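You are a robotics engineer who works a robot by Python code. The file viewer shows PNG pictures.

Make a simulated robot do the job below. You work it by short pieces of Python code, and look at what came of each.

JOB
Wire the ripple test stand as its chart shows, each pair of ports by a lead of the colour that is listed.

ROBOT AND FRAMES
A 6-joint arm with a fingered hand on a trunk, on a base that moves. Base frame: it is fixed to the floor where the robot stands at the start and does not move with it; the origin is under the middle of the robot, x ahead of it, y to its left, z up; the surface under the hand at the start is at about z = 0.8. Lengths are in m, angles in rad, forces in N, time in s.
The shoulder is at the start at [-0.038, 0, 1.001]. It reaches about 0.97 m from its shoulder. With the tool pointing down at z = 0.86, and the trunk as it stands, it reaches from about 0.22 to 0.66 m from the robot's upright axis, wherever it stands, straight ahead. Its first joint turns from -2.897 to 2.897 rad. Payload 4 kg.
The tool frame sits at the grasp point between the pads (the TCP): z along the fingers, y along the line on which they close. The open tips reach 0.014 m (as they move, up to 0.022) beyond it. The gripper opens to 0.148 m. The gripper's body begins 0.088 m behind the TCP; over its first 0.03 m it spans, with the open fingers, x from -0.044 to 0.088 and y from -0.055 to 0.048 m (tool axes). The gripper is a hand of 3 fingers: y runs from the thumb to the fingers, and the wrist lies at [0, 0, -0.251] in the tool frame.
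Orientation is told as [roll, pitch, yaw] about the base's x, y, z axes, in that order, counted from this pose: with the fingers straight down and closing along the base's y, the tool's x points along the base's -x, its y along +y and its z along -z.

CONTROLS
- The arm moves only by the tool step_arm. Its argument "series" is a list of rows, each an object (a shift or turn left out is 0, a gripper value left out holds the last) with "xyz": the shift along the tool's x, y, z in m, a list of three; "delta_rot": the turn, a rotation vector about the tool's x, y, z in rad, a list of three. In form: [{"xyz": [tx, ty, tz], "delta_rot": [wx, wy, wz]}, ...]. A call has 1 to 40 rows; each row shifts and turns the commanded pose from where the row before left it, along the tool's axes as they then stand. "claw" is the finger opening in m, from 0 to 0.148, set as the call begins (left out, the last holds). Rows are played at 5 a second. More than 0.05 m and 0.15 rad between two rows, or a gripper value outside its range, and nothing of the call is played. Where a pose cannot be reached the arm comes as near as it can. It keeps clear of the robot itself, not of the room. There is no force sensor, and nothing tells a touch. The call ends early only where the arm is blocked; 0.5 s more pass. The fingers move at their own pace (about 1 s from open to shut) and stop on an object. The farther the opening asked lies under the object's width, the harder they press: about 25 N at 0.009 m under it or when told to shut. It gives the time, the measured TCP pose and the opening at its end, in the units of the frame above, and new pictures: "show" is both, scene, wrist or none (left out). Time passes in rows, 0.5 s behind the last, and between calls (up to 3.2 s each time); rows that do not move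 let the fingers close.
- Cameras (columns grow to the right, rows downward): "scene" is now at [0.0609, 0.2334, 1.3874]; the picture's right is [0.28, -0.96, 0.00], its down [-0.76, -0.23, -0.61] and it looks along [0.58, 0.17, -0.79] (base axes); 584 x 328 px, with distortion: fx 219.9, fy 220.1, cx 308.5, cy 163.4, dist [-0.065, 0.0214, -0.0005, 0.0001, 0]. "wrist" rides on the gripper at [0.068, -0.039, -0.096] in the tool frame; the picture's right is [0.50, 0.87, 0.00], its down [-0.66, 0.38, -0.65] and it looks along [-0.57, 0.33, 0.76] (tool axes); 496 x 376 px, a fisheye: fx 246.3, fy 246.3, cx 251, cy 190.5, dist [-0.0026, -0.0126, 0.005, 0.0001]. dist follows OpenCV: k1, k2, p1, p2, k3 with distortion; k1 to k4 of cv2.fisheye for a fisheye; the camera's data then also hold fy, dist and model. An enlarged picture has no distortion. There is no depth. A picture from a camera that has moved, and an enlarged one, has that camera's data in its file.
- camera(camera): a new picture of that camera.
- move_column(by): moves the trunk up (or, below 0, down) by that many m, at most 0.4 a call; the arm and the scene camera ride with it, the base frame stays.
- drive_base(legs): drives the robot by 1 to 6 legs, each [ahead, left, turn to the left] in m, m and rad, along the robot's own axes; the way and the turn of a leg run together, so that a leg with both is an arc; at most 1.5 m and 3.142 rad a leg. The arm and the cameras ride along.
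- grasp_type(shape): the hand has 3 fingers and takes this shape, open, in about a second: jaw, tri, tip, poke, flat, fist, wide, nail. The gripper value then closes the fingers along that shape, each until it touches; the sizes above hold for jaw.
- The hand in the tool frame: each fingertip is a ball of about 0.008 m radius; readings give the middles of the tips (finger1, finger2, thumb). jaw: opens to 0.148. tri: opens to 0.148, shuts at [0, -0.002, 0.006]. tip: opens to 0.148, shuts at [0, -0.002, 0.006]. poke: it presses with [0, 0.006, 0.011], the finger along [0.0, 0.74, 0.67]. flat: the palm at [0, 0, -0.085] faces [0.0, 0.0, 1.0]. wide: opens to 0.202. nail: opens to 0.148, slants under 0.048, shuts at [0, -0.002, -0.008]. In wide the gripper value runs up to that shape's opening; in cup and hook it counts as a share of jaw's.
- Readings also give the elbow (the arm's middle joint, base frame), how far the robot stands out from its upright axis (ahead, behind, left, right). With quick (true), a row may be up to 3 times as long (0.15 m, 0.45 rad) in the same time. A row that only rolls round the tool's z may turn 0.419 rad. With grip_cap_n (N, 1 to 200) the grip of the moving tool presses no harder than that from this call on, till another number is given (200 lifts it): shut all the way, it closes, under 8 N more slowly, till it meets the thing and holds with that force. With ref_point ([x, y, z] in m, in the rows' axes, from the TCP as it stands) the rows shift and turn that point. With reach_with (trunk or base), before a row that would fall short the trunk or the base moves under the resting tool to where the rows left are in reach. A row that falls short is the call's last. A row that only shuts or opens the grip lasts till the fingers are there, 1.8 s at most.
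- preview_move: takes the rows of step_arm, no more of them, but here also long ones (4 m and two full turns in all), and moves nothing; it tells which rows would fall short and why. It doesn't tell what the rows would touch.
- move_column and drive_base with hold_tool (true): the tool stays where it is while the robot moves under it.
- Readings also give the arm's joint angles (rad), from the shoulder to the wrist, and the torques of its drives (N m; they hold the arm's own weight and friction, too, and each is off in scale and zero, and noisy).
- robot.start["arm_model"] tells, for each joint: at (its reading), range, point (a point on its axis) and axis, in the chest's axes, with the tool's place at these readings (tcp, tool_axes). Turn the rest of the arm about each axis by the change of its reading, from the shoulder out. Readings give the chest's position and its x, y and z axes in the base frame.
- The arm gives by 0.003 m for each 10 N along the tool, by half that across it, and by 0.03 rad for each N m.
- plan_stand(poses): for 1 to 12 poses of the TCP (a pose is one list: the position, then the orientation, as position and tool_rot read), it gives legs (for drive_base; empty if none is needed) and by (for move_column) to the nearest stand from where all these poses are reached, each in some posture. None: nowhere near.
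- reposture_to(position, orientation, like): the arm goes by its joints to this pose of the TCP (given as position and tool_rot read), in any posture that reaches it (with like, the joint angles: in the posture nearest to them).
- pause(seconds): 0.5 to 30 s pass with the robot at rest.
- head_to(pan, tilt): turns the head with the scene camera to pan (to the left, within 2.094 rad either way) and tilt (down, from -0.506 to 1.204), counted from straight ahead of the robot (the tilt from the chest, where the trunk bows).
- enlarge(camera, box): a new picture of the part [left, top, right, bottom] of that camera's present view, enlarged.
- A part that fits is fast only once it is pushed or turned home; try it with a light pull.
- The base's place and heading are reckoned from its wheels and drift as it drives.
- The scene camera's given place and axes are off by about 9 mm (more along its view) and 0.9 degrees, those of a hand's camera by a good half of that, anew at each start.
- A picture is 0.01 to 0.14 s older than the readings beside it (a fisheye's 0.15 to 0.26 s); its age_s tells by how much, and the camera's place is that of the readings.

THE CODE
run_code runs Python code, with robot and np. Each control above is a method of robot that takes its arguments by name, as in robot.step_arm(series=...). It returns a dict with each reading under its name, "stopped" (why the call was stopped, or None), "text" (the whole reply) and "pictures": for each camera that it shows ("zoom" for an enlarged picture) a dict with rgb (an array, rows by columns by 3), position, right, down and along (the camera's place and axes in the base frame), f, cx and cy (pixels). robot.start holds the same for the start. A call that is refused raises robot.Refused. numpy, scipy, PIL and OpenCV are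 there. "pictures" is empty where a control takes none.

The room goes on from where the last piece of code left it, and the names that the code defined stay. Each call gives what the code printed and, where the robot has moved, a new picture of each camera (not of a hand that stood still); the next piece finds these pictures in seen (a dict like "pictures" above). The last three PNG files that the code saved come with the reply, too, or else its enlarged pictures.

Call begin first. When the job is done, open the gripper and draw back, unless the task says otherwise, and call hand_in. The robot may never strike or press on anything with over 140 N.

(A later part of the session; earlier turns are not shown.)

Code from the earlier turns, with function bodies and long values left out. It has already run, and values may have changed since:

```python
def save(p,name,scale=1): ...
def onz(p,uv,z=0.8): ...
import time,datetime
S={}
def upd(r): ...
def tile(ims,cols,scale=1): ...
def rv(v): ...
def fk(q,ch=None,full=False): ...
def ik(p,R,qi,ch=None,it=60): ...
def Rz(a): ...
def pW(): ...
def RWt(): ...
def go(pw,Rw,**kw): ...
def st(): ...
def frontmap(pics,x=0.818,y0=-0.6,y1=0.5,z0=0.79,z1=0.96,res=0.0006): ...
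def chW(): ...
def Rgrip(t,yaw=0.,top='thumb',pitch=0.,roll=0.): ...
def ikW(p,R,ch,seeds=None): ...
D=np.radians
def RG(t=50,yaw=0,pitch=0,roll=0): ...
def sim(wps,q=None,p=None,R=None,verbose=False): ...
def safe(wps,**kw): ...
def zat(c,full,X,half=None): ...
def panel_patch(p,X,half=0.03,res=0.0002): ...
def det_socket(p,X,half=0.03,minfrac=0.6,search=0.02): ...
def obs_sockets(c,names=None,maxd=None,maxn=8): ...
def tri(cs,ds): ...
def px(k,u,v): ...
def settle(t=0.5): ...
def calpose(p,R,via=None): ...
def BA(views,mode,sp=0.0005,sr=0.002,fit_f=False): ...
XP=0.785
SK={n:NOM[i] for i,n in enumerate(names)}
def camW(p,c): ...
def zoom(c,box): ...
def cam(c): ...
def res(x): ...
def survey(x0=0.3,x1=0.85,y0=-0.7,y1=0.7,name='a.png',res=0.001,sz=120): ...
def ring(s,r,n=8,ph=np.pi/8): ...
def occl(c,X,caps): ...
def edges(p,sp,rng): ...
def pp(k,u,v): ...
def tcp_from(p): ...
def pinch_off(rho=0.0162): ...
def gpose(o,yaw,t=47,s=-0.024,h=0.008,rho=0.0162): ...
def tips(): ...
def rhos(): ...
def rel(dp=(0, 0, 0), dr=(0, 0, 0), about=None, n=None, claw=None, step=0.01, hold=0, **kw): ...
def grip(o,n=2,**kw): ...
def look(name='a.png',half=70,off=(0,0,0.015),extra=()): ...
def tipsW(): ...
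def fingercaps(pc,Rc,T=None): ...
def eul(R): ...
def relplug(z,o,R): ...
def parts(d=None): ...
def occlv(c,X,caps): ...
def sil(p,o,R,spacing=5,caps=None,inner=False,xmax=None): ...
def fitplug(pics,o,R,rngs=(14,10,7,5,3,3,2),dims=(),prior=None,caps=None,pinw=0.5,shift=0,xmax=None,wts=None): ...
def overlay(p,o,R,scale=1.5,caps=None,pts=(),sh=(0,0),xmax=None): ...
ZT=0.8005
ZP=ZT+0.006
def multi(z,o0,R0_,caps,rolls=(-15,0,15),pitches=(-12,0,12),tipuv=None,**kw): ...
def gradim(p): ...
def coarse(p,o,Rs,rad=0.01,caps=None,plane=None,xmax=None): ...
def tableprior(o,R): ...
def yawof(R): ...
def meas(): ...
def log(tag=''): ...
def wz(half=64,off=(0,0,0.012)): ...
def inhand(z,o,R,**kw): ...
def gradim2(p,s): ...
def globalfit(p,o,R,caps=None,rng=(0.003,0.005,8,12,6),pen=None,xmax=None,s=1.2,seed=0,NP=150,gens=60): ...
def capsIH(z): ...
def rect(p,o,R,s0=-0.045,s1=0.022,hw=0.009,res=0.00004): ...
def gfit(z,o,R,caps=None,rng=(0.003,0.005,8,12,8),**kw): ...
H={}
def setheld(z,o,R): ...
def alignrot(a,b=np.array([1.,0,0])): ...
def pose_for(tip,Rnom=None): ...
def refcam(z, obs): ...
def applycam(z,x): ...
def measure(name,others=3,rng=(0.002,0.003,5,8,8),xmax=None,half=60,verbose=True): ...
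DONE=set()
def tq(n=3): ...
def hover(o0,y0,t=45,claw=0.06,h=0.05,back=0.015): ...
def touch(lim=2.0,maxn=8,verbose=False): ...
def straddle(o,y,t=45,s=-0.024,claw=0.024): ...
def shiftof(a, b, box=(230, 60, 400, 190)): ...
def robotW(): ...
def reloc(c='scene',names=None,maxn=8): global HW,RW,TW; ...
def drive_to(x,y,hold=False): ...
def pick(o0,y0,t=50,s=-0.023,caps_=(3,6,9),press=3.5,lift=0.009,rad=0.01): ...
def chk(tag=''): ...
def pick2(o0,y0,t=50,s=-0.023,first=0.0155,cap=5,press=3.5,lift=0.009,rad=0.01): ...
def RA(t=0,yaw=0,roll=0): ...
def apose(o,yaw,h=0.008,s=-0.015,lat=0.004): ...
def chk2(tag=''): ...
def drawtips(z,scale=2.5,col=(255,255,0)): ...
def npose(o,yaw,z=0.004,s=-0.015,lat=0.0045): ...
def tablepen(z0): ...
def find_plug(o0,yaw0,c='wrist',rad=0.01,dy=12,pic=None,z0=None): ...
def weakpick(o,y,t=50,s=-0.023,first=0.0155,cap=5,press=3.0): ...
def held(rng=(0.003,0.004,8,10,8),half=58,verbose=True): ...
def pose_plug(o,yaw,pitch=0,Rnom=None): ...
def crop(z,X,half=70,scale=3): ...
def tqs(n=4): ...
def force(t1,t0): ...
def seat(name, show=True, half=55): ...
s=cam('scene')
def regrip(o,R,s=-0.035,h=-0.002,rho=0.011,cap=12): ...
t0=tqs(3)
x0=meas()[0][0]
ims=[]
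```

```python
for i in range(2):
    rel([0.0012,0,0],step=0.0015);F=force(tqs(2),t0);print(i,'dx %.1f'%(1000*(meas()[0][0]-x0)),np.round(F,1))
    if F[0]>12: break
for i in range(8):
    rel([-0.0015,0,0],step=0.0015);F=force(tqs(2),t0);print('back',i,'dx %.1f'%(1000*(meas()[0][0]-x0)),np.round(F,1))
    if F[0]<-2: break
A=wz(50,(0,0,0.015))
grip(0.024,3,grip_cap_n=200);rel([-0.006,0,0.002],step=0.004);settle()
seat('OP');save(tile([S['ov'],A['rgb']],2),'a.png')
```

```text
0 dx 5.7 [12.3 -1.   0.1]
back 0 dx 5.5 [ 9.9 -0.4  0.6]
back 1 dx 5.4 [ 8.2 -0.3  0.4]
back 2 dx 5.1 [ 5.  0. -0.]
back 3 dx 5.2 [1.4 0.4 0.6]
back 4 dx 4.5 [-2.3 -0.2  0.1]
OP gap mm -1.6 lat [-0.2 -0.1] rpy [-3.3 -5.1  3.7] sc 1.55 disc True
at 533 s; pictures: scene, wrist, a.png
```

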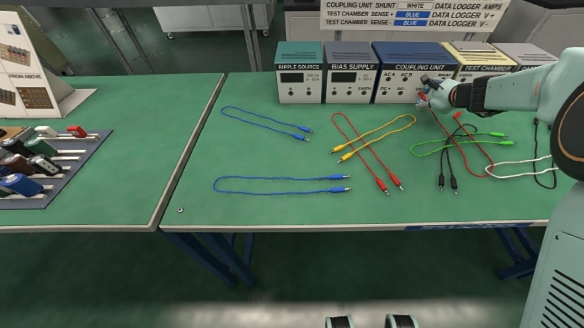

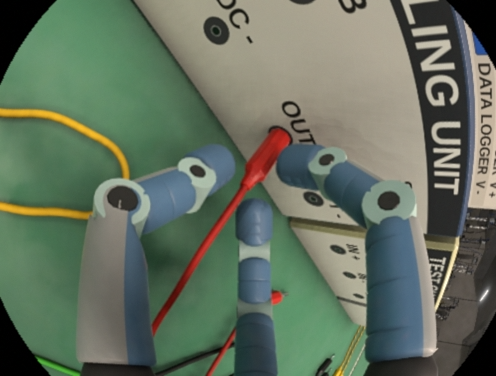

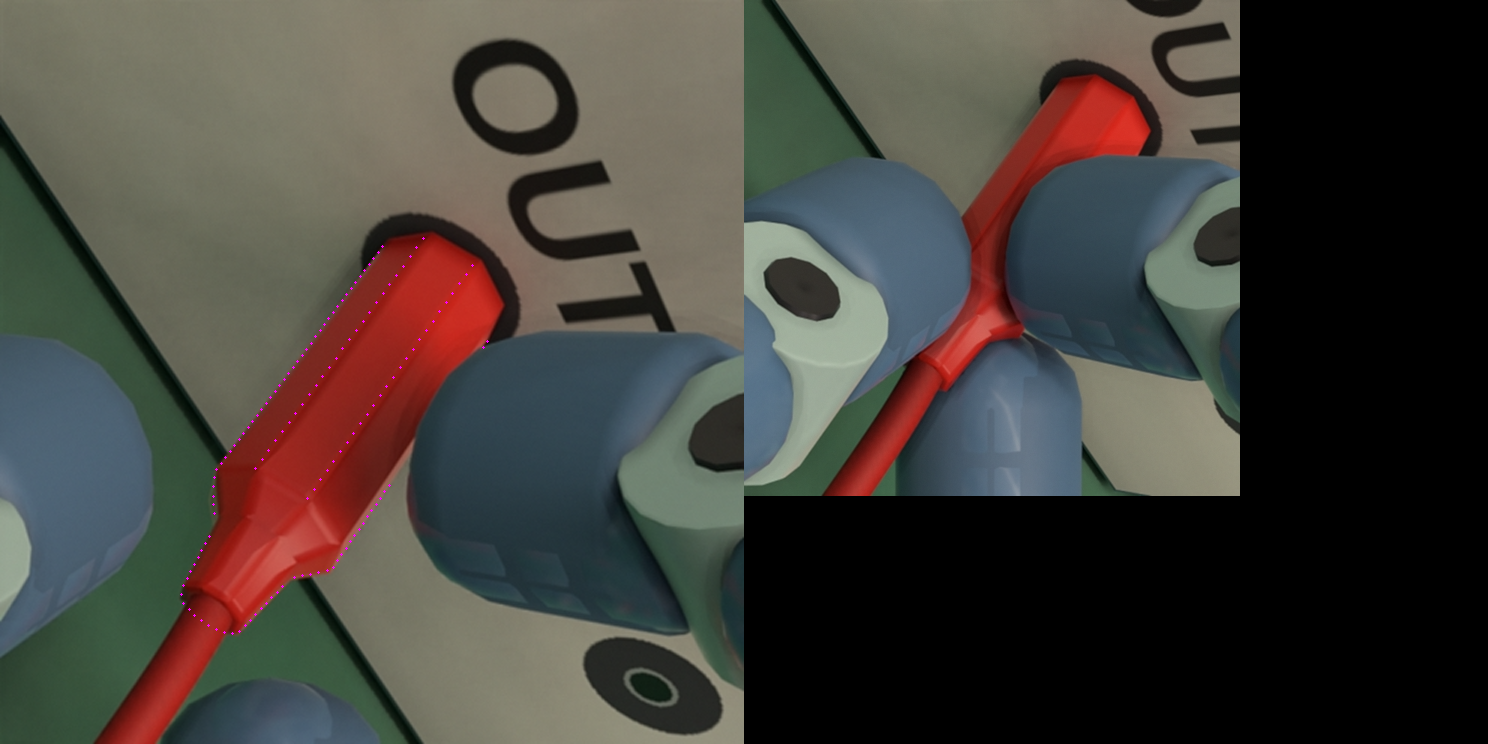

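```python
DONE.add('OP');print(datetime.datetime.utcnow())
grip(0.03);rel([-0.015,0,0.025],step=0.008);
def Rlook(d,t=0):
    # upright hand whose camera looks toward azimuth d (deg)
    return RA(t,d+90)
safe([([0.62,-0.08,0.97],RG(35,0)),([0.4,-0.3,1.0],RA(0,-20)),([0.2,-0.38,0.95],RA(0,-20))],claw=0.14);settle();st()
print(S['r']['stands out'],robotW());A=cam('wrist')
safe([([0.2,-0.3,0.95],rv([D(35),0,0])@RA(0,-10))]);settle();st();B=cam('wrist')
save(tile([A,B],2),'a.png',1.8)
```

```text
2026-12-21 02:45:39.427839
W [ 0.2019 -0.3829  0.9496] q [ 1.335  0.386  0.     1.199  0.241  1.497 -0.48 ] o 0.1405 err [0.0036 0.0097]
[0.28, 0.311, 0.335, 0.595] [ 0.0135  0.127  -0.0012]
sim ok False res 0.0 margins [ 1.5117  1.4785  0.9761  2.4827 -0.0838  2.3771] jump 0.07 qend [ 1.3422  0.581   0.      1.011   0.3796  2.091  -0.6249]
Traceback (most recent call last):
  File "code76", line 9, in <module>
    safe([([0.2,-0.3,0.95],rv([D(35),0,0])@RA(0,-10))]);settle();st();B=cam('wrist')
    ~~~~^^^^^^^^^^^^^^^^^^^^^^^^^^^^^^^^^^^^^^^^^^^^^^^
  File "code13", line 20, in safe
    if not ok: raise RuntimeError('path not ok')
               ^^^^^^^^^^^^^^^^^^^^^^^^^^^^^^^^^
RuntimeError: path not ok
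at 540 s; pictures: scene, wrist
```

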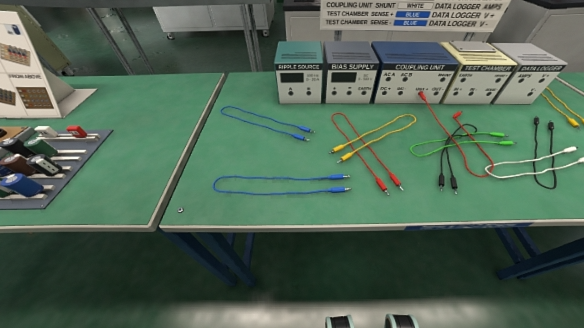

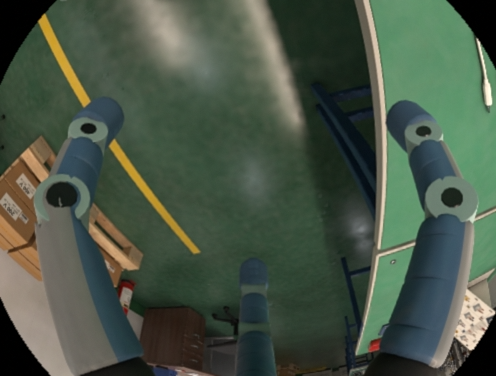

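```python
s=cam('scene');print(onz(s,[[222,288],[243,287],[498,277]],0.0));print(onz(s,[[170,235],[200,235],[560,226]],0.76))
upd(robot.head_to(pan=-0.4,tilt=0.75));settle()
im=survey(0.33,0.83,-0.62,0.3,res=0.0006)
```

```text
[[ 0.3672  0.7753  0.    ]
 [ 0.3725  0.6676  0.    ]
 [ 0.3901 -0.6791  0.    ]]
[[ 0.3332  0.6536  0.76  ]
 [ 0.3337  0.5819  0.76  ]
 [ 0.3399 -0.2807  0.76  ]]
at 542 s; pictures: scene, wrist, a.png
```

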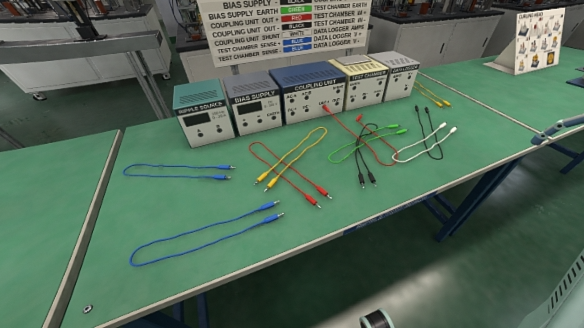

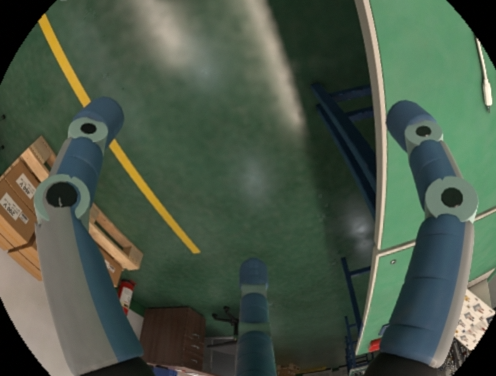

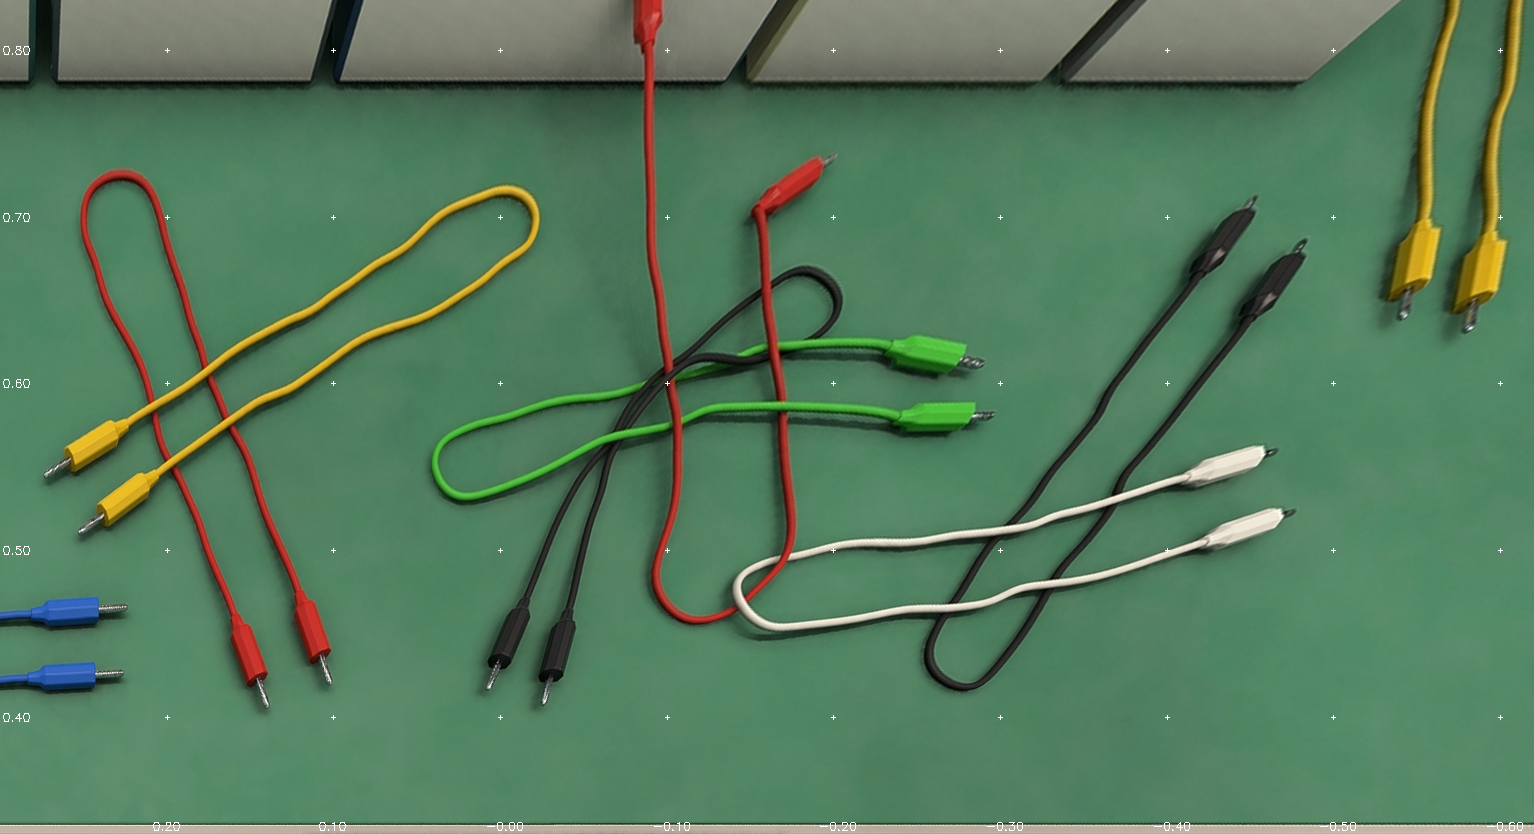

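```python
S['shape']='jaw'
def shape(s):
    if S['shape']!=s: upd(robot.grasp_type(shape=s));S['shape']=s
def RN(yaw,k): return RA(0,yaw)@Rz(k*np.pi/3)
def odir(k):
    a=60-60*k
    for sg in (90,-90):
        if (a+sg)%120==30: return np.array([np.cos(D(a+sg)),np.sin(D(a+sg)),0]),(-1 if sg>0 else 1)   # +1: single finger on the plug's left
def npose(o,yaw,k,z=0.004,s=-0.015,lat=0.0045):
    R=RN(yaw,k);P=np.array(o,float)+s*Rz(D(yaw))[:,0];P[2]=ZT+z
    return P-R@(lat*odir(k)[0]),R
def q7_for(p,R):
    rw=robotW();az=np.arctan2(p[1]-rw[1],p[0]-rw[0])
    q,e=ik(np.array(p,float),R,[-az,0.4,0,1.2,0,1.3,0],chW());q[6]=(q[6]+np.pi)%(2*np.pi)-np.pi;return q,e
def turn_path(p1,R1,q7_target,n=None):
    # waypoints from the present pose to (p1,R1), turning the way that keeps joint 7 in range
    p0,Ra=pW(),RWt();out=[]
    q1,e=ik(np.array(p1,float),R1,np.r_[S['q'][:4],0,1.0,q7_target],chW())
    qa=S['q'].copy();n=max(2,int(np.ceil(np.abs(q1-qa).max()/0.35)))
    for i in range(1,n):
        f=i/n;pp,RR=fk(qa+(q1-qa)*f,chW());out.append((p0+(np.array(p1)-p0)*f,RR))
    return out+[(np.array(p1,float),R1)]
def fly(p1,R1,zmin=0.93,claw=None,**kw):
    # free move: up, across (orientation by joint interpolation), down
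    p0=pW();p1=np.array(p1,float)
    if p0[2]<zmin-0.005:
        a=RWt()[:,2].copy();a[2]=0
        for back in (0.03,0.06,0.1):
            wp=[(np.r_[p0[:2]-(back*a[:2] if np.linalg.norm(a)>0.3 else (back-0.03)*(p0[:2]-robotW()[:2])/np.linalg.norm(p0[:2]-robotW()[:2])),zmin],RWt())]
            if quiet_ok(wp): break
        safe(wp,claw=claw,**kw)
    q,e=q7_for(p1,R1);d=(p1[:2]-robotW()[:2]);d/=np.linalg.norm(d)
    for back in (0.0,0.03,0.06,0.1):
        ph=np.r_[p1[:2]-back*d,max(zmin,p1[2])]
        wps=turn_path(ph,R1,q[6])+[(p1,R1)]
        if quiet_ok(wps): break
    r=safe(wps,claw=claw,**kw);settle();return r
import io,contextlib
def quiet_ok(wps,**kw):
    with contextlib.redirect_stdout(io.StringIO()): return sim(wps,**kw)[0]
def choose_k(o,yaw,dest=None,dyaw=0,side=0):
    best=None
    for k in range(6):
        if side and odir(k)[1]!=side: continue
        p,R=npose(o,yaw,k);q,e=q7_for(p,R);m=abs(q[6])
        if dest is not None:
            rw=robotW();daz=np.arctan2(dest[1]-rw[1],dest[0]-rw[0])-np.arctan2(p[1]-rw[1],p[0]-rw[0])
            m=max(m,abs(q[6]-D(dyaw)+daz))
        if best is None or m<best[0]: best=(m,k,e)
    return best[1]
def nail_pick(o0,y0,k,rad=0.012,dy=15,cap=8,z0=None,minsc=1.0):
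    z0=ZP if z0 is None else z0;dz=z0-ZP
    p,R=npose(o0,y0,k,z=0.055+dz)
    if S['shape']!='nail':
        if pW()[2]<0.9: rel([0,0,0.9-pW()[2]],step=0.02)
        shape('nail')
    fly(p,R,claw=0.075,grip_cap_n=200)
    o,y,inf=find_plug(o0,y0,rad=rad,dy=dy,z0=z0);print('found',o,round(y,1),inf);S['ovp']=S['ov']
    if inf['sc']<minsc: raise RuntimeError('plug not found')
    p,R=npose(o,y,k,z=0.024+dz);go(p,R,claw=0.031,step=0.015);settle()
    p,R=npose(o,y,k,z=0.008+dz);go(p,R,step=0.006);settle()
    pc,Rc=meas();d=p-pc;d[2]=0;rel(d+[0,0,-0.001]);touch(1.3,maxn=9);zt=meas()[0][2]
    grip(0.0,5,grip_cap_n=5);settle(1.5)
    if cap>5: grip(0.0,3,grip_cap_n=cap);settle(0.5)
    pc,Rc=meas();T=tips();eo=odir(k)[0];lat=np.sort(T@eo);mid=(lat[2]+lat[:2].mean())/2
    ot=Rc.T@(o-pc);ot+=eo*(mid-ot@eo);H['o']=ot;H['R']=Rc.T@Rz(D(y));H['k']=k
    rel([0,0,0.012],step=0.004);settle();lat=np.sort(tips()@eo)
    gap=lat[2]-lat[:2].mean();print('touch z %.4f'%(zt-ZT),'o',S['o'],'gap %.4f'%gap,rhos())
    if gap<0.0195: raise RuntimeError('nail grasp failed')
    return o,y
def heldpose(): 
    pc,Rc=meas();return pc+Rc@H['o'],yawof(Rc@H['R'])
def carry(pts,step=0.012,rstep=0.08):
    # pts: (x,y,z above lying height,yaw) of the held plug's front face; yaw is unwrapped from the present one
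    y0=yawof(RWt()@H['R']);R=RWt();wps=[];o0=pW()+R@H['o']
    y0+=360*round((S.get('yawu',y0)-y0)/360)
    for (x,y,z,yw) in pts:
        n=max(1,int(np.ceil(abs(yw-y0)/25)));o1=np.array([x,y,ZP+z])
        for i in range(1,n+1):
            Rn=RN(y0+(yw-y0)*i/n,H['k']);wps.append((o0+(o1-o0)*i/n-Rn@H['o'],Rn))
        y0,o0=yw,o1
    S['yawu']=y0
    safe(wps,step=step,rstep=rstep);settle()
    lat=np.sort(tips()@odir(H['k'])[0]);gap=lat[2]-lat[:2].mean();print('carried',np.round(heldpose()[0],4),'o',S['o'],'gap %.4f'%gap)
    if gap<0.0195: raise RuntimeError('lost the plug')
def nail_release(maxn=9,lim=1.2):
    touch(lim,maxn=maxn);o,y=heldpose();print('set down',o,round(y,1));rel([0,0,0.001])
    grip(0.024,3,grip_cap_n=200);grip(0.032,2);rel([0,0,0.045],step=0.01);grip(0.075);settle();S.pop('yawu',None)
    return o,y
fly([0.45,-0.25,0.98],RA(0,0),claw=0.06)
drive_to(0.07,-0.29);upd(robot.head_to(pan=0,tilt=0.7));settle();reloc('scene')
k=choose_k([0.70,-0.445,ZP],-35,[0.715,-0.325],35,side=1);print(k)
o,y=nail_pick([0.70,-0.447,ZP],-35,k);save(S['ovp'],'a.png')
```

```text
robot [ 0.0739 -0.2948 -0.0072] [0.507, 0.311, 0.359, 0.448]
reloc ['SH', 'ACA', 'DCM', 'IM', 'SM', 'BM', 'VM', 'A'] d mm [ 5.4 -8.2 -0.1] yaw -0.0069 rms 0.23 robot [ 0.0701 -0.2915 -0.0003]
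5
found [ 0.6968 -0.4425  0.8065] -35.6 {'sc': np.float64(1.21), 'dz': np.float64(-1.1), 'pitch': np.float64(-0.5)}
touch z -0.0009 o 0.0131 gap 0.0222 [0.0162 0.0111 0.0117]
at 570 s; pictures: scene, wrist, a.png
```

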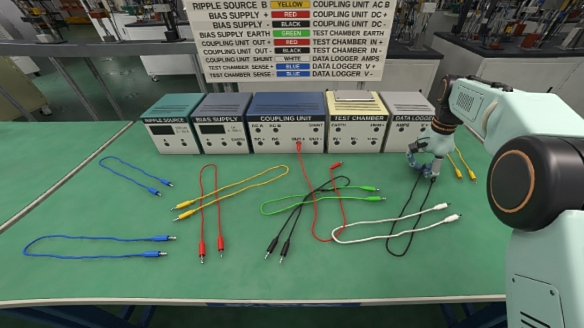

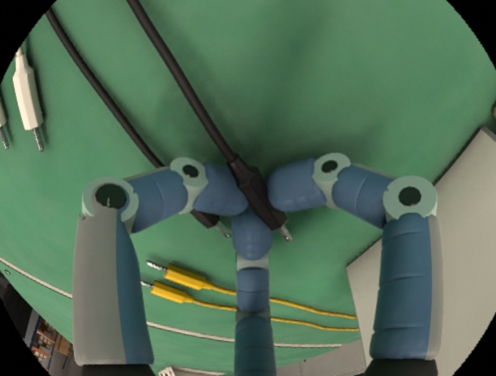

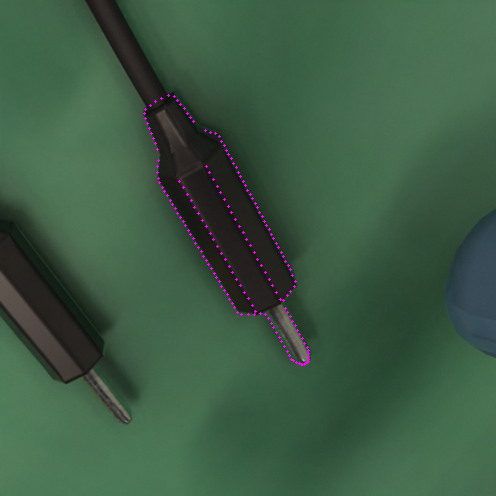

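```python
z=wz(75,(0,0,-0.004));pc,Rc=tcp_from(z);eo=Rc@odir(H['k'])[0];o0=pc+Rc@H['o']
pen=lambda o,R:0.05*(((o-0.015*R[:,:,0]-(o0-0.015*(Rc@H['R'])[:,0]))@eo)/0.0007)**2
a,b,sc=gfit(z,o0,Rc@H['R'],None,rng=(0.005,0.006,6,8,15),pen=pen);print(a,o0,eul(b),sc,relplug(z,a,b));A=overlay(z,a,b,1)
carry([(0.70,-0.42,0.02,-25),(0.70,-0.335,0.02,0),(0.715,-0.33,0.006,0)])
o,y=nail_release()
os_,ys_,inf=find_plug(o,y);print(os_,ys_,inf);save(tile([A,S['ov']],2),'a.png')
```

```text
[ 0.6949 -0.4423  0.8211] [ 0.6966 -0.4425  0.8189] [ -1.6513   1.8387 -37.4808] 0.5999985879715383 [[-0.0146  0.0125 -0.0008]
 [-0.0045 -0.0099  0.    ]
 [-0.0237 -0.0096 -0.001 ]]
carried [ 0.7126 -0.3318  0.8126] o 0.0132 gap 0.0223
set down [ 0.7123 -0.3311  0.8058] -0.0
[ 0.7108 -0.3323  0.8065] -1.2945888364393143 {'sc': np.float64(0.98), 'dz': np.float64(-1.2), 'pitch': np.float64(-0.1)}
at 584 s; pictures: scene, wrist, a.png
```

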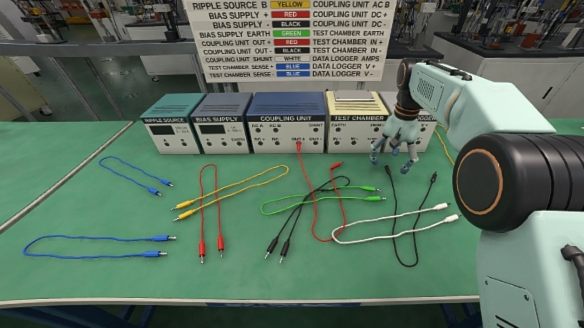

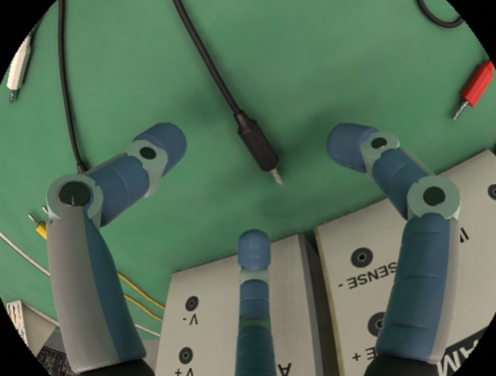

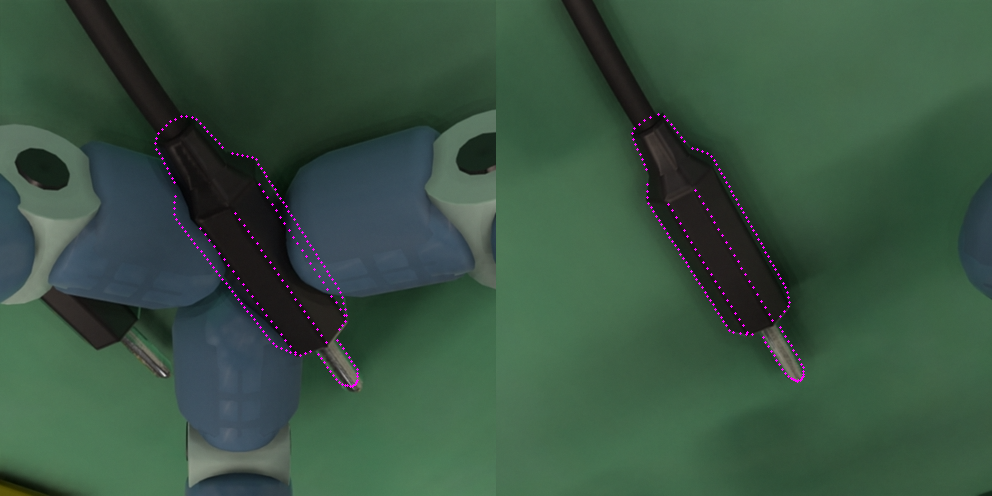

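```python
def nail_stack(os_,ys_,via=(),back=0.003):
    ax=Rz(D(ys_))[:,0];tg=os_-back*ax
    carry(list(via)+[(tg[0],tg[1],0.021,ys_)],step=0.008)
    for i in range(2):
        o,y=heldpose();d=tg-o;d[2]=(ZP+0.0165-o[2]) if i==0 else 0
        if i==0 or np.hypot(d[0],d[1])>0.0006: rel(d,step=0.003);settle()
    A=wz(80,(0,0,0.0))
    touch(0.9,maxn=8);o,y=heldpose();print('stack at',o,round(y,1),'target',tg);B=wz(80,(0,0,0.0))
    grip(0.021,3,grip_cap_n=200);settle();C=wz(80,(0,0,0.0));grip(0.03,2);rel([0,0,0.035],step=0.005);grip(0.075);settle();S.pop('yawu',None)
    o2,y2,inf=find_plug(o,y,z0=ZP+0.012,rad=0.005,dy=9);print('top plug',o2,round(y2,1),inf)
    save(tile([A,B,C,S['ov']],4),'a.png')
    return o2,y2
o,y=nail_pick([0.727,-0.19,ZP],-57,5)
o1,y1=nail_stack(os_,ys_,via=[(0.715,-0.22,0.021,-40)])
```

```text
found [ 0.7261 -0.1851  0.8065] -55.4 {'sc': np.float64(1.81), 'dz': np.float64(-0.2), 'pitch': np.float64(0.2)}
touch z -0.0010 o 0.0113 gap 0.0239 [0.0186 0.0102 0.0088]
carried [ 0.7082 -0.333   0.8274] o 0.0098 gap 0.0235
stack at [ 0.708  -0.3329  0.8177] -1.3 target [ 0.7078 -0.3322  0.8065]
top plug [ 0.704  -0.3298  0.8185] -7.7 {'sc': np.float64(0.53), 'dz': np.float64(-0.1), 'pitch': np.float64(0.0)}
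at 621 s; pictures: scene, wrist, a.png
```

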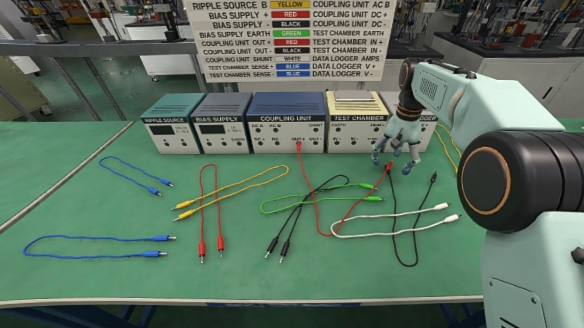

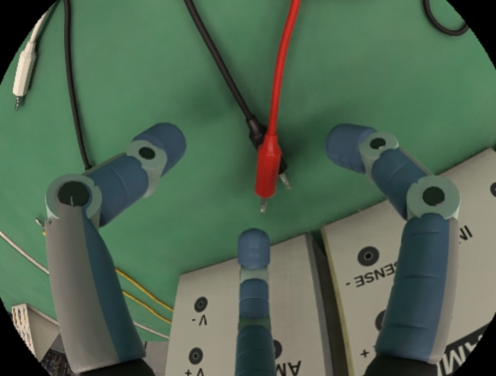

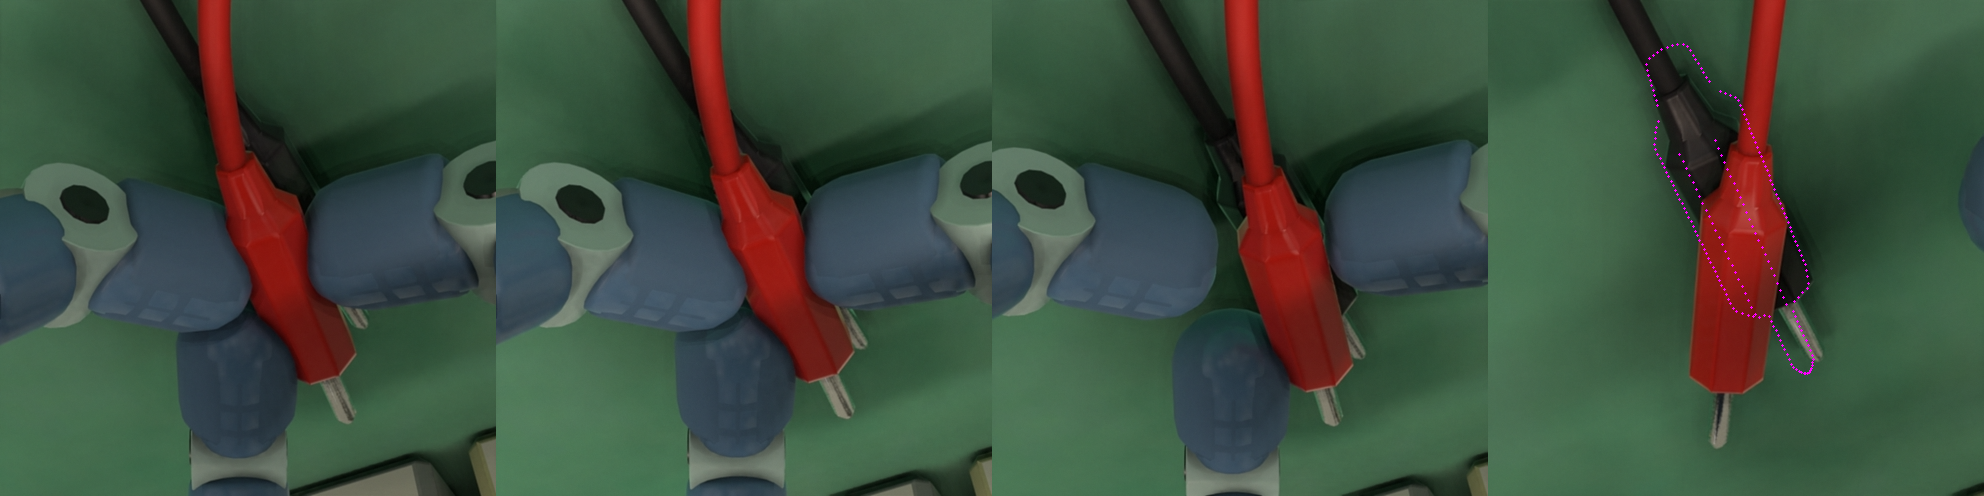

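```python
def find_top(o0,y0,rad=0.012,dy=30,pic=None):
    o,y,inf=find_plug(o0,y0,z0=ZP+0.012,rad=rad,dy=dy,pic=pic);z=S['z'];caps=fingercaps(*tcp_from(z))
    pen=lambda o,R:((o[:,2]-0.02*R[:,2,0]-ZP-0.012)/0.002)**2*0.05+(R[:,2,0]/0.15)**2*0.03
    a,R,sc=globalfit(z,o,Rz(D(y)),caps,rng=(0.002,0.004,5,10,22),pen=pen,NP=100,gens=40)
    a,R,sc=globalfit(z,a,R,caps,rng=(0.001,0.002,2,4,6),pen=pen,NP=50,gens=30)
    S['ov']=overlay(z,a,R,1,caps);print('top',a,np.round(eul(R),1),'sc %.2f'%sc)
    return a,R,sc
a,Rt_,sc=find_top([0.718,-0.343],-30);A=S['ov']
rel([-0.03,0,0.07],step=0.02);shape('jaw');fly([0.6,-0.3,0.95],RG(25,-15),claw=0.06)
drive_to(0.05,-0.08);reloc('scene')
save(A,'a.png')
```

```text
top [ 0.715  -0.3437  0.8181] [ -0.5   0.  -33.8] sc 1.73
robot [ 0.0481 -0.0796 -0.0053] [0.586, 0.311, 0.334, 0.26]
reloc ['ACA', 'BM', 'DCM', 'SH', 'A', 'VM'] d mm [ 0.5 -1.  -0.1] yaw -0.0038 rms 0.15 robot [ 0.048  -0.0814 -0.0015]
at 631 s; pictures: scene, wrist, a.png
```

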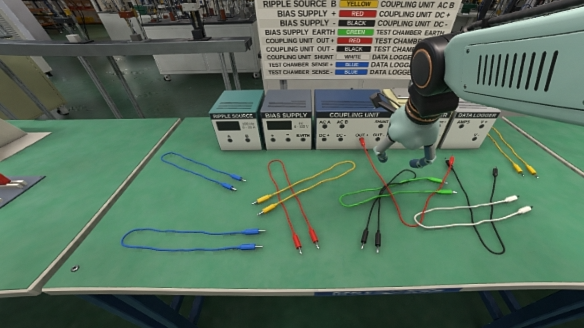

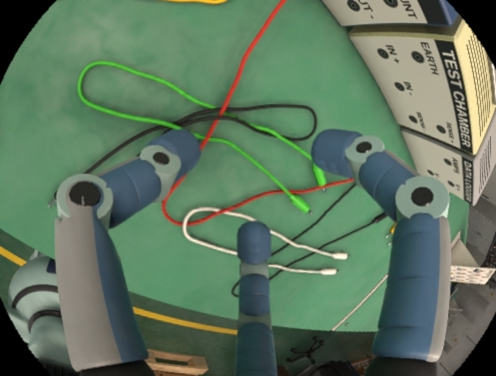

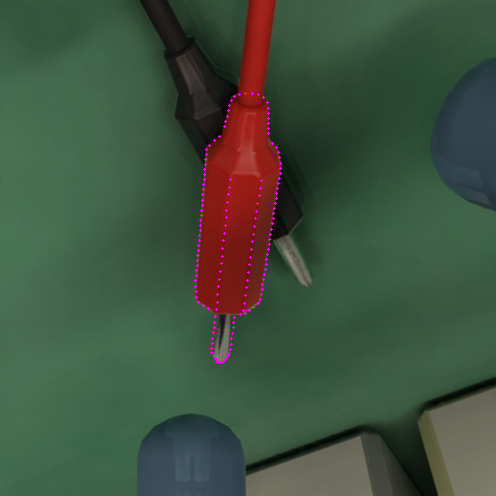

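```python
def qat(p,R,bx,by):
    cp,cR=chW();rw=robotW();ch=(cp+[bx-rw[0],by-rw[1],0],cR);p=np.array(p,float)
    wr=p-0.251*R[:,2];az=np.arctan2(wr[1]-by,wr[0]-bx);zl=Rz(-az)@R[:,2]
    for s5 in (np.sign(zl[1])*1.0,0,np.sign(zl[1])*2.0):
        q,e=ik(p,R,[-az,0.4,0,1.4,s5,0.6,1.05-s5],ch);q[6]=(q[6]+np.pi)%(2*np.pi)-np.pi
        if e<1e-3 and q[5]>0 and abs(q[4])<2.8: return q
    return None
def stands(poses,xs=(0.05,),ys=np.arange(-0.6,0.61,0.05),show=False):
    out=[]
    for bx in xs:
        for by in ys:
            if min(abs(p[1]-by) for p,R in poses)>0.45: continue
            Q=[qat(p,R,bx,by) for p,R in poses]
            if any(q is None for q in Q): continue
            Q=np.array(Q);same=abs(np.sign(Q[:,4]).sum())==len(Q)
            m=min(Q[:,5].min()/0.35,(2.95-np.abs(Q[:,6]).max())/0.3,(1.95-Q[:,5].max())/0.3,(Q[:,3].min()-0.3)/0.5,(2.5-Q[:,3].max())/0.2,(2.7-np.abs(Q[:,4]).max())/0.5)
            out.append((m-(0 if same else 1),bx,by))
            if show: print('%.2f %.2f'%(bx,by),'m %.2f'%m,same,np.round(Q[:,3:],2).tolist())
    return sorted(out,reverse=True)
def inspose(n,t=54): R=RG(t,0);return SK[n]-[0.024,0,0]-R@pinch_off(0.013),R
print(stands([gpose(a,-34,48,h=0.015),inspose('IP')],show=True)[:3])
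```

```text
0.05 -0.60 m 0.55 True [[1.18, -1.1, 1.12, 2.79], [0.89, -1.09, 0.76, 2.32]]
0.05 -0.55 m 0.45 True [[1.33, -1.13, 1.03, 2.82], [1.1, -1.17, 0.66, 2.41]]
0.05 -0.50 m 0.39 True [[1.45, -1.16, 0.94, 2.83], [1.26, -1.24, 0.58, 2.47]]
0.05 -0.45 m 0.38 True [[1.55, -1.19, 0.86, 2.83], [1.38, -1.3, 0.49, 2.52]]
0.05 -0.40 m 0.41 True [[1.63, -1.22, 0.77, 2.83], [1.48, -1.36, 0.41, 2.56]]
0.05 -0.35 m 0.47 True [[1.68, -1.25, 0.68, 2.81], [1.56, -1.42, 0.32, 2.59]]
0.05 -0.30 m 0.58 True [[1.72, -1.26, 0.59, 2.78], [1.62, -1.48, 0.23, 2.61]]
0.05 -0.25 m 0.38 True [[1.74, -1.27, 0.49, 2.73], [1.65, -1.55, 0.13, 2.65]]
0.05 -0.20 m 0.10 True [[1.74, -1.25, 0.4, 2.66], [1.67, -1.71, 0.04, 2.77]]
0.05 -0.15 m 0.17 False [[1.72, -1.19, 0.31, 2.55], [1.67, 1.63, 0.06, -0.61]]
0.05 -0.10 m 0.45 False [[1.68, -1.05, 0.23, 2.35], [1.64, 1.52, 0.16, -0.54]]
0.05 -0.05 m 0.50 False [[1.62, -0.74, 0.17, 2.0], [1.6, 1.46, 0.25, -0.51]]
0.05 0.00 m 0.45 False [[1.54, -0.25, 0.16, 1.47], [1.54, 1.4, 0.34, -0.49]]
0.05 0.05 m 0.55 True [[1.44, 0.17, 0.19, 1.01], [1.46, 1.34, 0.43, -0.45]]
0.05 0.10 m 0.74 True [[1.31, 0.39, 0.26, 0.77], [1.35, 1.28, 0.51, -0.41]]
0.05 0.15 m 0.99 True [[1.15, 0.48, 0.35, 0.66], [1.22, 1.22, 0.6, -0.36]]
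0.05 0.20 m 1.29 True [[0.95, 0.49, 0.46, 0.63], [1.05, 1.15, 0.69, -0.29]]
0.05 0.25 m 0.65 True [[0.63, 0.46, 0.61, 0.67], [0.81, 1.07, 0.79, -0.19]]
[(np.float64(1.2904028132583982), 0.05, np.float64(0.20000000000000073)), (np.float64(0.9909402262181357), 0.05, np.float64(0.1500000000000007)), (np.float64(0.7421417620452212), 0.05, np.float64(0.10000000000000064))]
at 631 s; pictures: none, as the robot has not moved
```

```python
def deep_pick(o0,y0,t=48,s=-0.024,dh=-0.0025,cap=7,rad=0.008,dy=9,zrel=0.012):
    shape('jaw')
    p,R=gpose(o0,y0,t=t,h=0.055);p=p-0.015*Rz(D(y0))[:,0]
    fly(p,R,zmin=0.9,claw=0.06,grip_cap_n=200)
    o,Rp,sc=find_top(o0,y0,rad=rad,dy=dy);ims=[S['ov']];y=yawof(Rp)
    if sc<0.7: raise RuntimeError('top plug not found')
    P=o+s*Rp[:,0];hh=P[2]-ZT+dh
    p,R=gpose(o,y,t=t,s=s,h=hh+0.022);go(p,R,claw=0.026,step=0.012);settle()
    p,R=gpose(o,y,t=t,s=s,h=hh+0.010);go(p,R,step=0.006);settle()
    p,R=gpose(o,y,t=t,s=s,h=hh-0.001);pc,Rc=meas();d=p-pc;rel([d[0],d[1],0],step=0.003);rel([0,0,d[2]],step=0.003);settle()
    grip(0.0195,3);settle();log('around');ims.append(wz(58))
    grip(0.0155,5,grip_cap_n=cap);settle(0.5);grip(0.0,5,grip_cap_n=cap);settle(1.5);log('closed');ims.append(wz(58))
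    setheld(cam('wrist'),o,Rp)
    rel([0,0,0.014],step=0.003);settle(1);o,R,sc=held(rng=(0.004,0.005,10,14,22));ims.append(S['ov'])
    save(tile(ims,4),'a.png');return sc
drive_to(0.05,0.17);reloc('scene')
deep_pick(a,-34)
```

```text
robot [ 0.05    0.1706 -0.0065] [0.586, 0.311, 0.335, 0.26]
reloc ['A', 'BM', 'SH', 'IM', 'SM', 'VM'] d mm [-2.2 -0.7 -0. ] yaw -0.0046 rms 0.15 robot [ 0.051   0.1679 -0.0019]
top [ 0.7154 -0.3454  0.8188] [ -0.7  -0.5 -33.5] sc 1.94
around z 0.8263 tiph [0.0329 0.0164 0.0162] rho [0.0143 0.0153 0.0172] tz [0.0053 0.0054 0.005 ] o 0.0183 tq [-21.34, -7.46] -1.08 tilt 48.2
closed z 0.8265 tiph [0.0311 0.0181 0.0175] rho [0.0105 0.013  0.0142] tz [0.0041 0.0056 0.0051] o 0.0144 tq [-21.28, -7.28] -0.98 tilt 48.2
held [ 0.7148 -0.3486  0.8286] [ -0.9   7.  -34.6] sc 1.67 side s,y,h [-23.5 -10.3   0.1 -25.1  13.8  -0.3] top [-15.1   1.6  13.6] o 0.0136
at 653 s; pictures: scene, wrist, a.png
```

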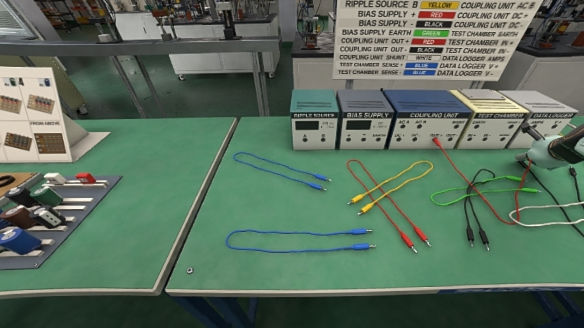

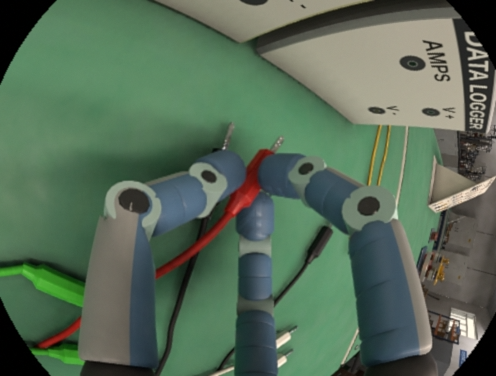

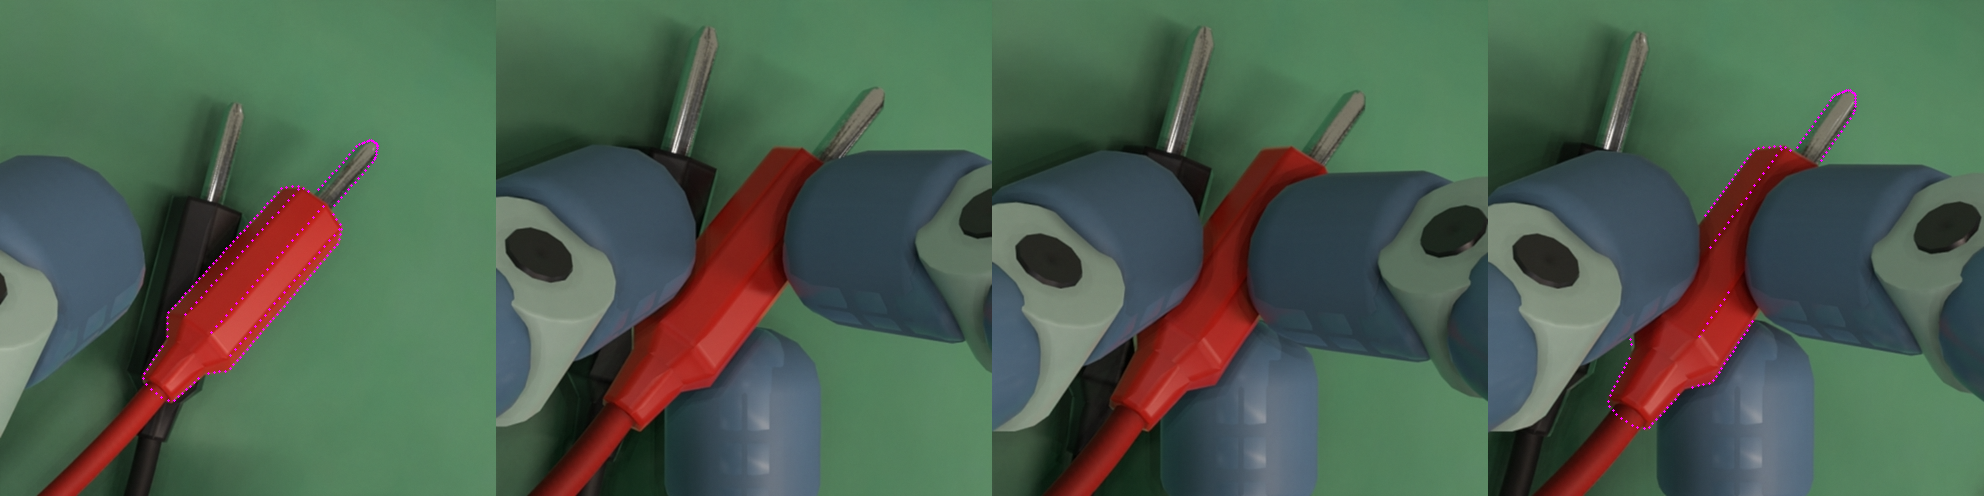

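```python
def tosock(name,via=(),step=0.006):
    for v in via:
        p,R=pose_plug(np.array(v[:3]),v[3],v[4] if len(v)>4 else 0);safe([(p,R)],step=step,rstep=0.04);settle()
        o,R,sc=held()
        if sc<0.8: raise RuntimeError('lost')
    p,R=pose_for(SK[name]-[0.028,0,0]);safe([(p,R)],step=step,rstep=0.04);settle()
    o,R,sc=held()
    if sc<0.8: raise RuntimeError('lost')
    p,R=pose_for(SK[name]-[0.011,0,0]);safe([(p,R)],step=0.004,rstep=0.03);settle()
def align(name,gap=0.005,tol=0.0006):
    for i in range(6):
        e,R=measure(name,others=2 if i==0 else 1)
        ang=alignrot(R[:,0]);big=np.linalg.norm(ang)>D(3) and i<2
        if np.hypot(e[1],e[2])<tol and abs(e[0]+gap)<0.002 and not big: break
        if i==5: break
        rel(np.array([-gap,0,0])-e if not big else [0,-e[1],-e[2]],ang if big else (0,0,0),about=S['tip'],step=0.003);settle()
    return e
tosock('IP',via=[(0.715,-0.30,0.832,-20),(0.72,-0.24,0.84,-8)])
e=align('IP');save(S['ov'],'a.png')
```

```text
held [ 0.7168 -0.2996  0.8317] [ -2.6   0.5 -18.2] sc 1.62 side s,y,h [-24.3  -8.9   0.3 -24.5  14.1   0. ] top [-16.5   0.9  13.4] o 0.0152
held [ 0.7186 -0.2385  0.8409] [-2.6 -0.2 -7.5] sc 1.59 side s,y,h [-24.3  -8.9   0.3 -24.3  14.1  -0. ] top [-16.4   0.8  13.3] o 0.0152
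held [ 0.7369 -0.1785  0.848 ] [-2.   1.3  0.5] sc 1.49 side s,y,h [-24.3  -9.7   0.1 -24.2  13.3  -0.4] top [-16.1   1.   14. ] o 0.0146
tip-sock mm [-10.45  -1.47  -0.86] pitch,yaw [-1.2 -1.8] sc 1.43 obs ['IP', 'TE', 'OM'] dc [ 0.1  0.2 -0.4] o 0.0145 H [ 5.6  5.2 25.4]
tip-sock mm [-4.64 -0.35  0.1 ] pitch,yaw [-1.4 -1.9] sc 1.39 obs ['IP', 'TE'] dc [ 0.7 -0.5 -0.3] o 0.0145 H [ 5.5  5.3 25.5]
at 664 s; pictures: scene, wrist, a.png
```

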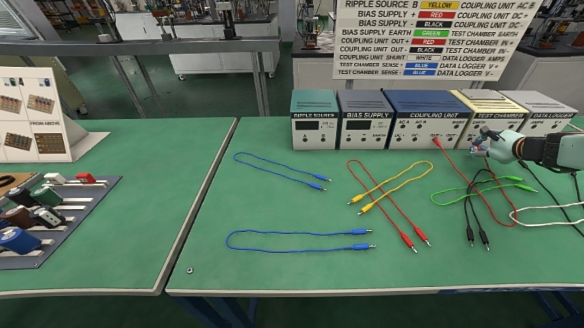

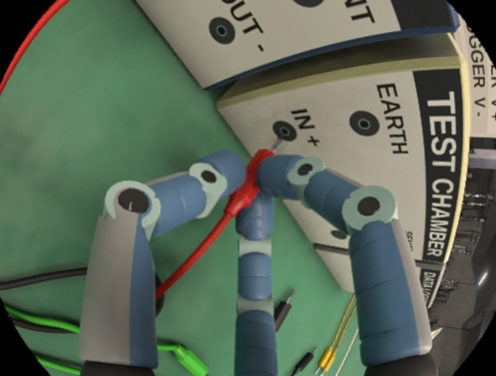

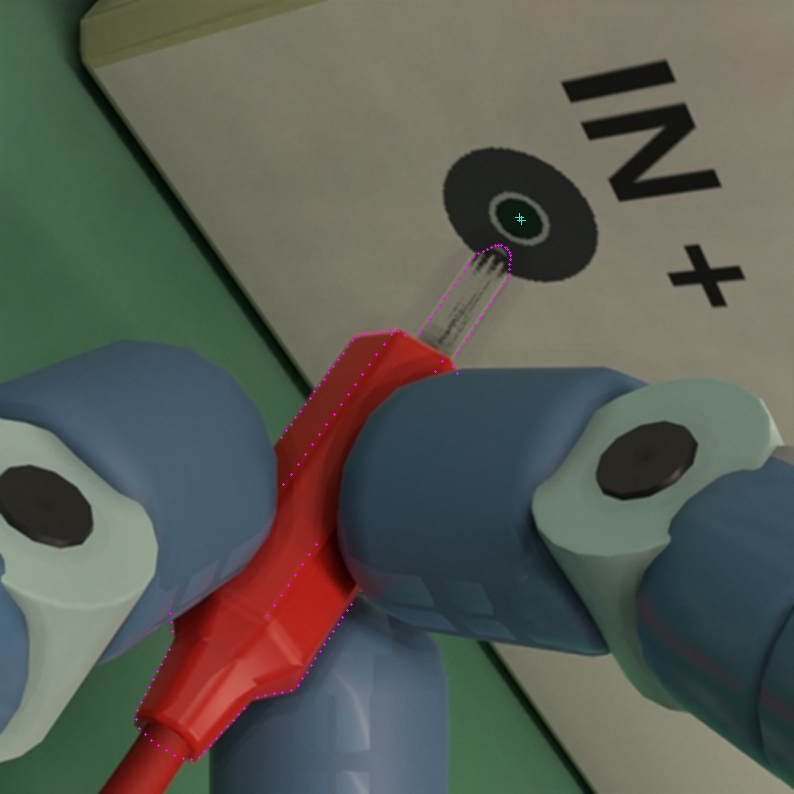

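```python
def seat(name,half=55):
    w=cam('wrist');z=zat('wrist',w,SK[name]-[0.015,0,0],half);obs={}
    v=det_socket(z,SK[name],half=0.02,minfrac=0.25,search=0.003)
    if v: obs[name]=v
    z=applycam(z,refcam(z,obs) if obs else np.zeros(6));pc,Rc=tcp_from(z);caps=fingercaps(pc,Rc);caps=(caps[0],caps[1]*0.92)
    def pen(o,R):
        c=o+R[:,:,0]*((XP+0.003-o[:,0])/R[:,0,0])[:,None]
        return 0.05*(((c[:,1:]-SK[name][1:])/0.0007)**2).sum(1)+0.05*(np.maximum(o[:,0]-XP,0)/0.0005)**2
    best=None
    for g in (0.0005,0.005):
        o,R,sc=globalfit(z,SK[name]-[g,0,0],np.eye(3),caps,rng=(0.003,0.003,6,6,22),pen=pen,xmax=XP+0.001,NP=100,gens=50)
        o,R,sc=globalfit(z,o,R,caps,rng=(0.0006,0.001,2,3,6),pen=pen,xmax=XP+0.001,NP=50,gens=30,s=1.0)
        if best is None or sc>best[2]: best=(o,R,sc)
    o,R,sc=best;S['ov']=overlay(z,o,R,1,caps,xmax=XP+0.001);S['z']=z;S['op']=o;S['Rp']=R
    print(name,'gap mm %.1f'%(1000*(XP-o[0])),'lat',np.round((o-SK[name])[1:]*1000,1),'rpy',np.round(eul(R),1),'sc %.2f'%sc,'disc',bool(v))
    return XP-o[0]
def slide_in(name,e):
    t0=tqs(3);x0=meas()[0][0];S['ims']=[];d=e[0]
    for stp in (-e[0]+0.001,0.002,0.003,0.003,0.003,0.002):
        rel([stp,0,0],step=0.0015);F=force(tqs(2),t0);d=e[0]+meas()[0][0]-x0
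        print('depth %.1f'%(d*1000),np.round(F,1),S['o'],end=' | ')
        if len(S['ims'])<2: S['ims'].append(crop(wz(60,(0,0,0.02)),SK[name],half=83,scale=3)[:496,:496])
        if F[0]>3.2: break
    print();S['ims'].append(wz(60,(0,0,0.015))['rgb'])
    return d
def push_home(name,pull=True):
    grip(0.022,3,grip_cap_n=200);rel([-0.012,0,0.001],step=0.004);settle()
    g=seat(name);S['ims'].append(S['ov'])
    if g>0.012: raise RuntimeError('not in')
    regrip(S['op'],S['Rp'])
    t0=tqs(3);x0=meas()[0][0];log_=[]
    rel([0.003+max(g-0.004,0),0,0],step=0.0015)
    for i in range(12):
        rel([0.0015,0,0],step=0.0015);F=force(tqs(2),t0);dx=meas()[0][0]-x0;log_.append((round(dx*1000,1),round(F[0],1)))
        if (F[0]>11.5 and dx>g-0.0005) or F[0]>17: break
    print('push',[(float(a),float(b)) for a,b in log_]);log_=[]
    rel([-0.003,0,0],step=0.0015)
    for i in range(8):
        rel([-0.0015,0,0],step=0.0015);F=force(tqs(2),t0);log_.append((round((meas()[0][0]-x0)*1000,1),round(F[0],1)))
        if F[0]<(-1.5 if pull else 2): break
    print('pull',[(float(a),float(b)) for a,b in log_])
    grip(0.024,3,grip_cap_n=200);rel([-0.006,0,0.002],step=0.004);settle()
    g=seat(name);S['ims'].append(S['ov']);save(tile(S['ims'],5),'a.png',0.8)
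    if g<0.0012: DONE.add(name)
    return g
d=slide_in('IP',e)
if d>0.008: push_home('IP')
else: save(tile(S['ims'],3),'a.png')
```

```text
depth 0.6 [-1.   0.7  0.5] 0.0157 | depth 1.9 [-0.2  0.4  0.4] 0.0156 | depth 5.8 [-0.6  0.5  0.9] 0.0155 | depth 7.9 [1.8 0.4 1.1] 0.0155 | depth 9.6 [4.4 0.2 1.4] 0.0155 | 
IP gap mm 8.6 lat [-0.  -0.8] rpy [-3.5 -4.2 -0.1] sc 1.30 disc True
regrip [-1.3 -2.4 -6.7] 0.0091 [0.0138 0.012  0.0123] [[-23.3, -0.9, 13.0], [-36.3, -10.8, -1.9], [-34.8, 11.1, -1.3]]
push [(6.1, 5.5), (7.0, 6.5), (7.2, 9.0), (10.5, 5.5), (11.5, 6.0), (12.0, 10.4), (12.2, 12.9)]
pull [(11.3, 4.6), (9.9, 1.1), (10.4, -1.3), (10.2, -3.1)]
IP gap mm -0.1 lat [-0.2 -0. ] rpy [-1.2 -0.5  0.2] sc 1.66 disc True
at 708 s; pictures: scene, wrist, a.png
```

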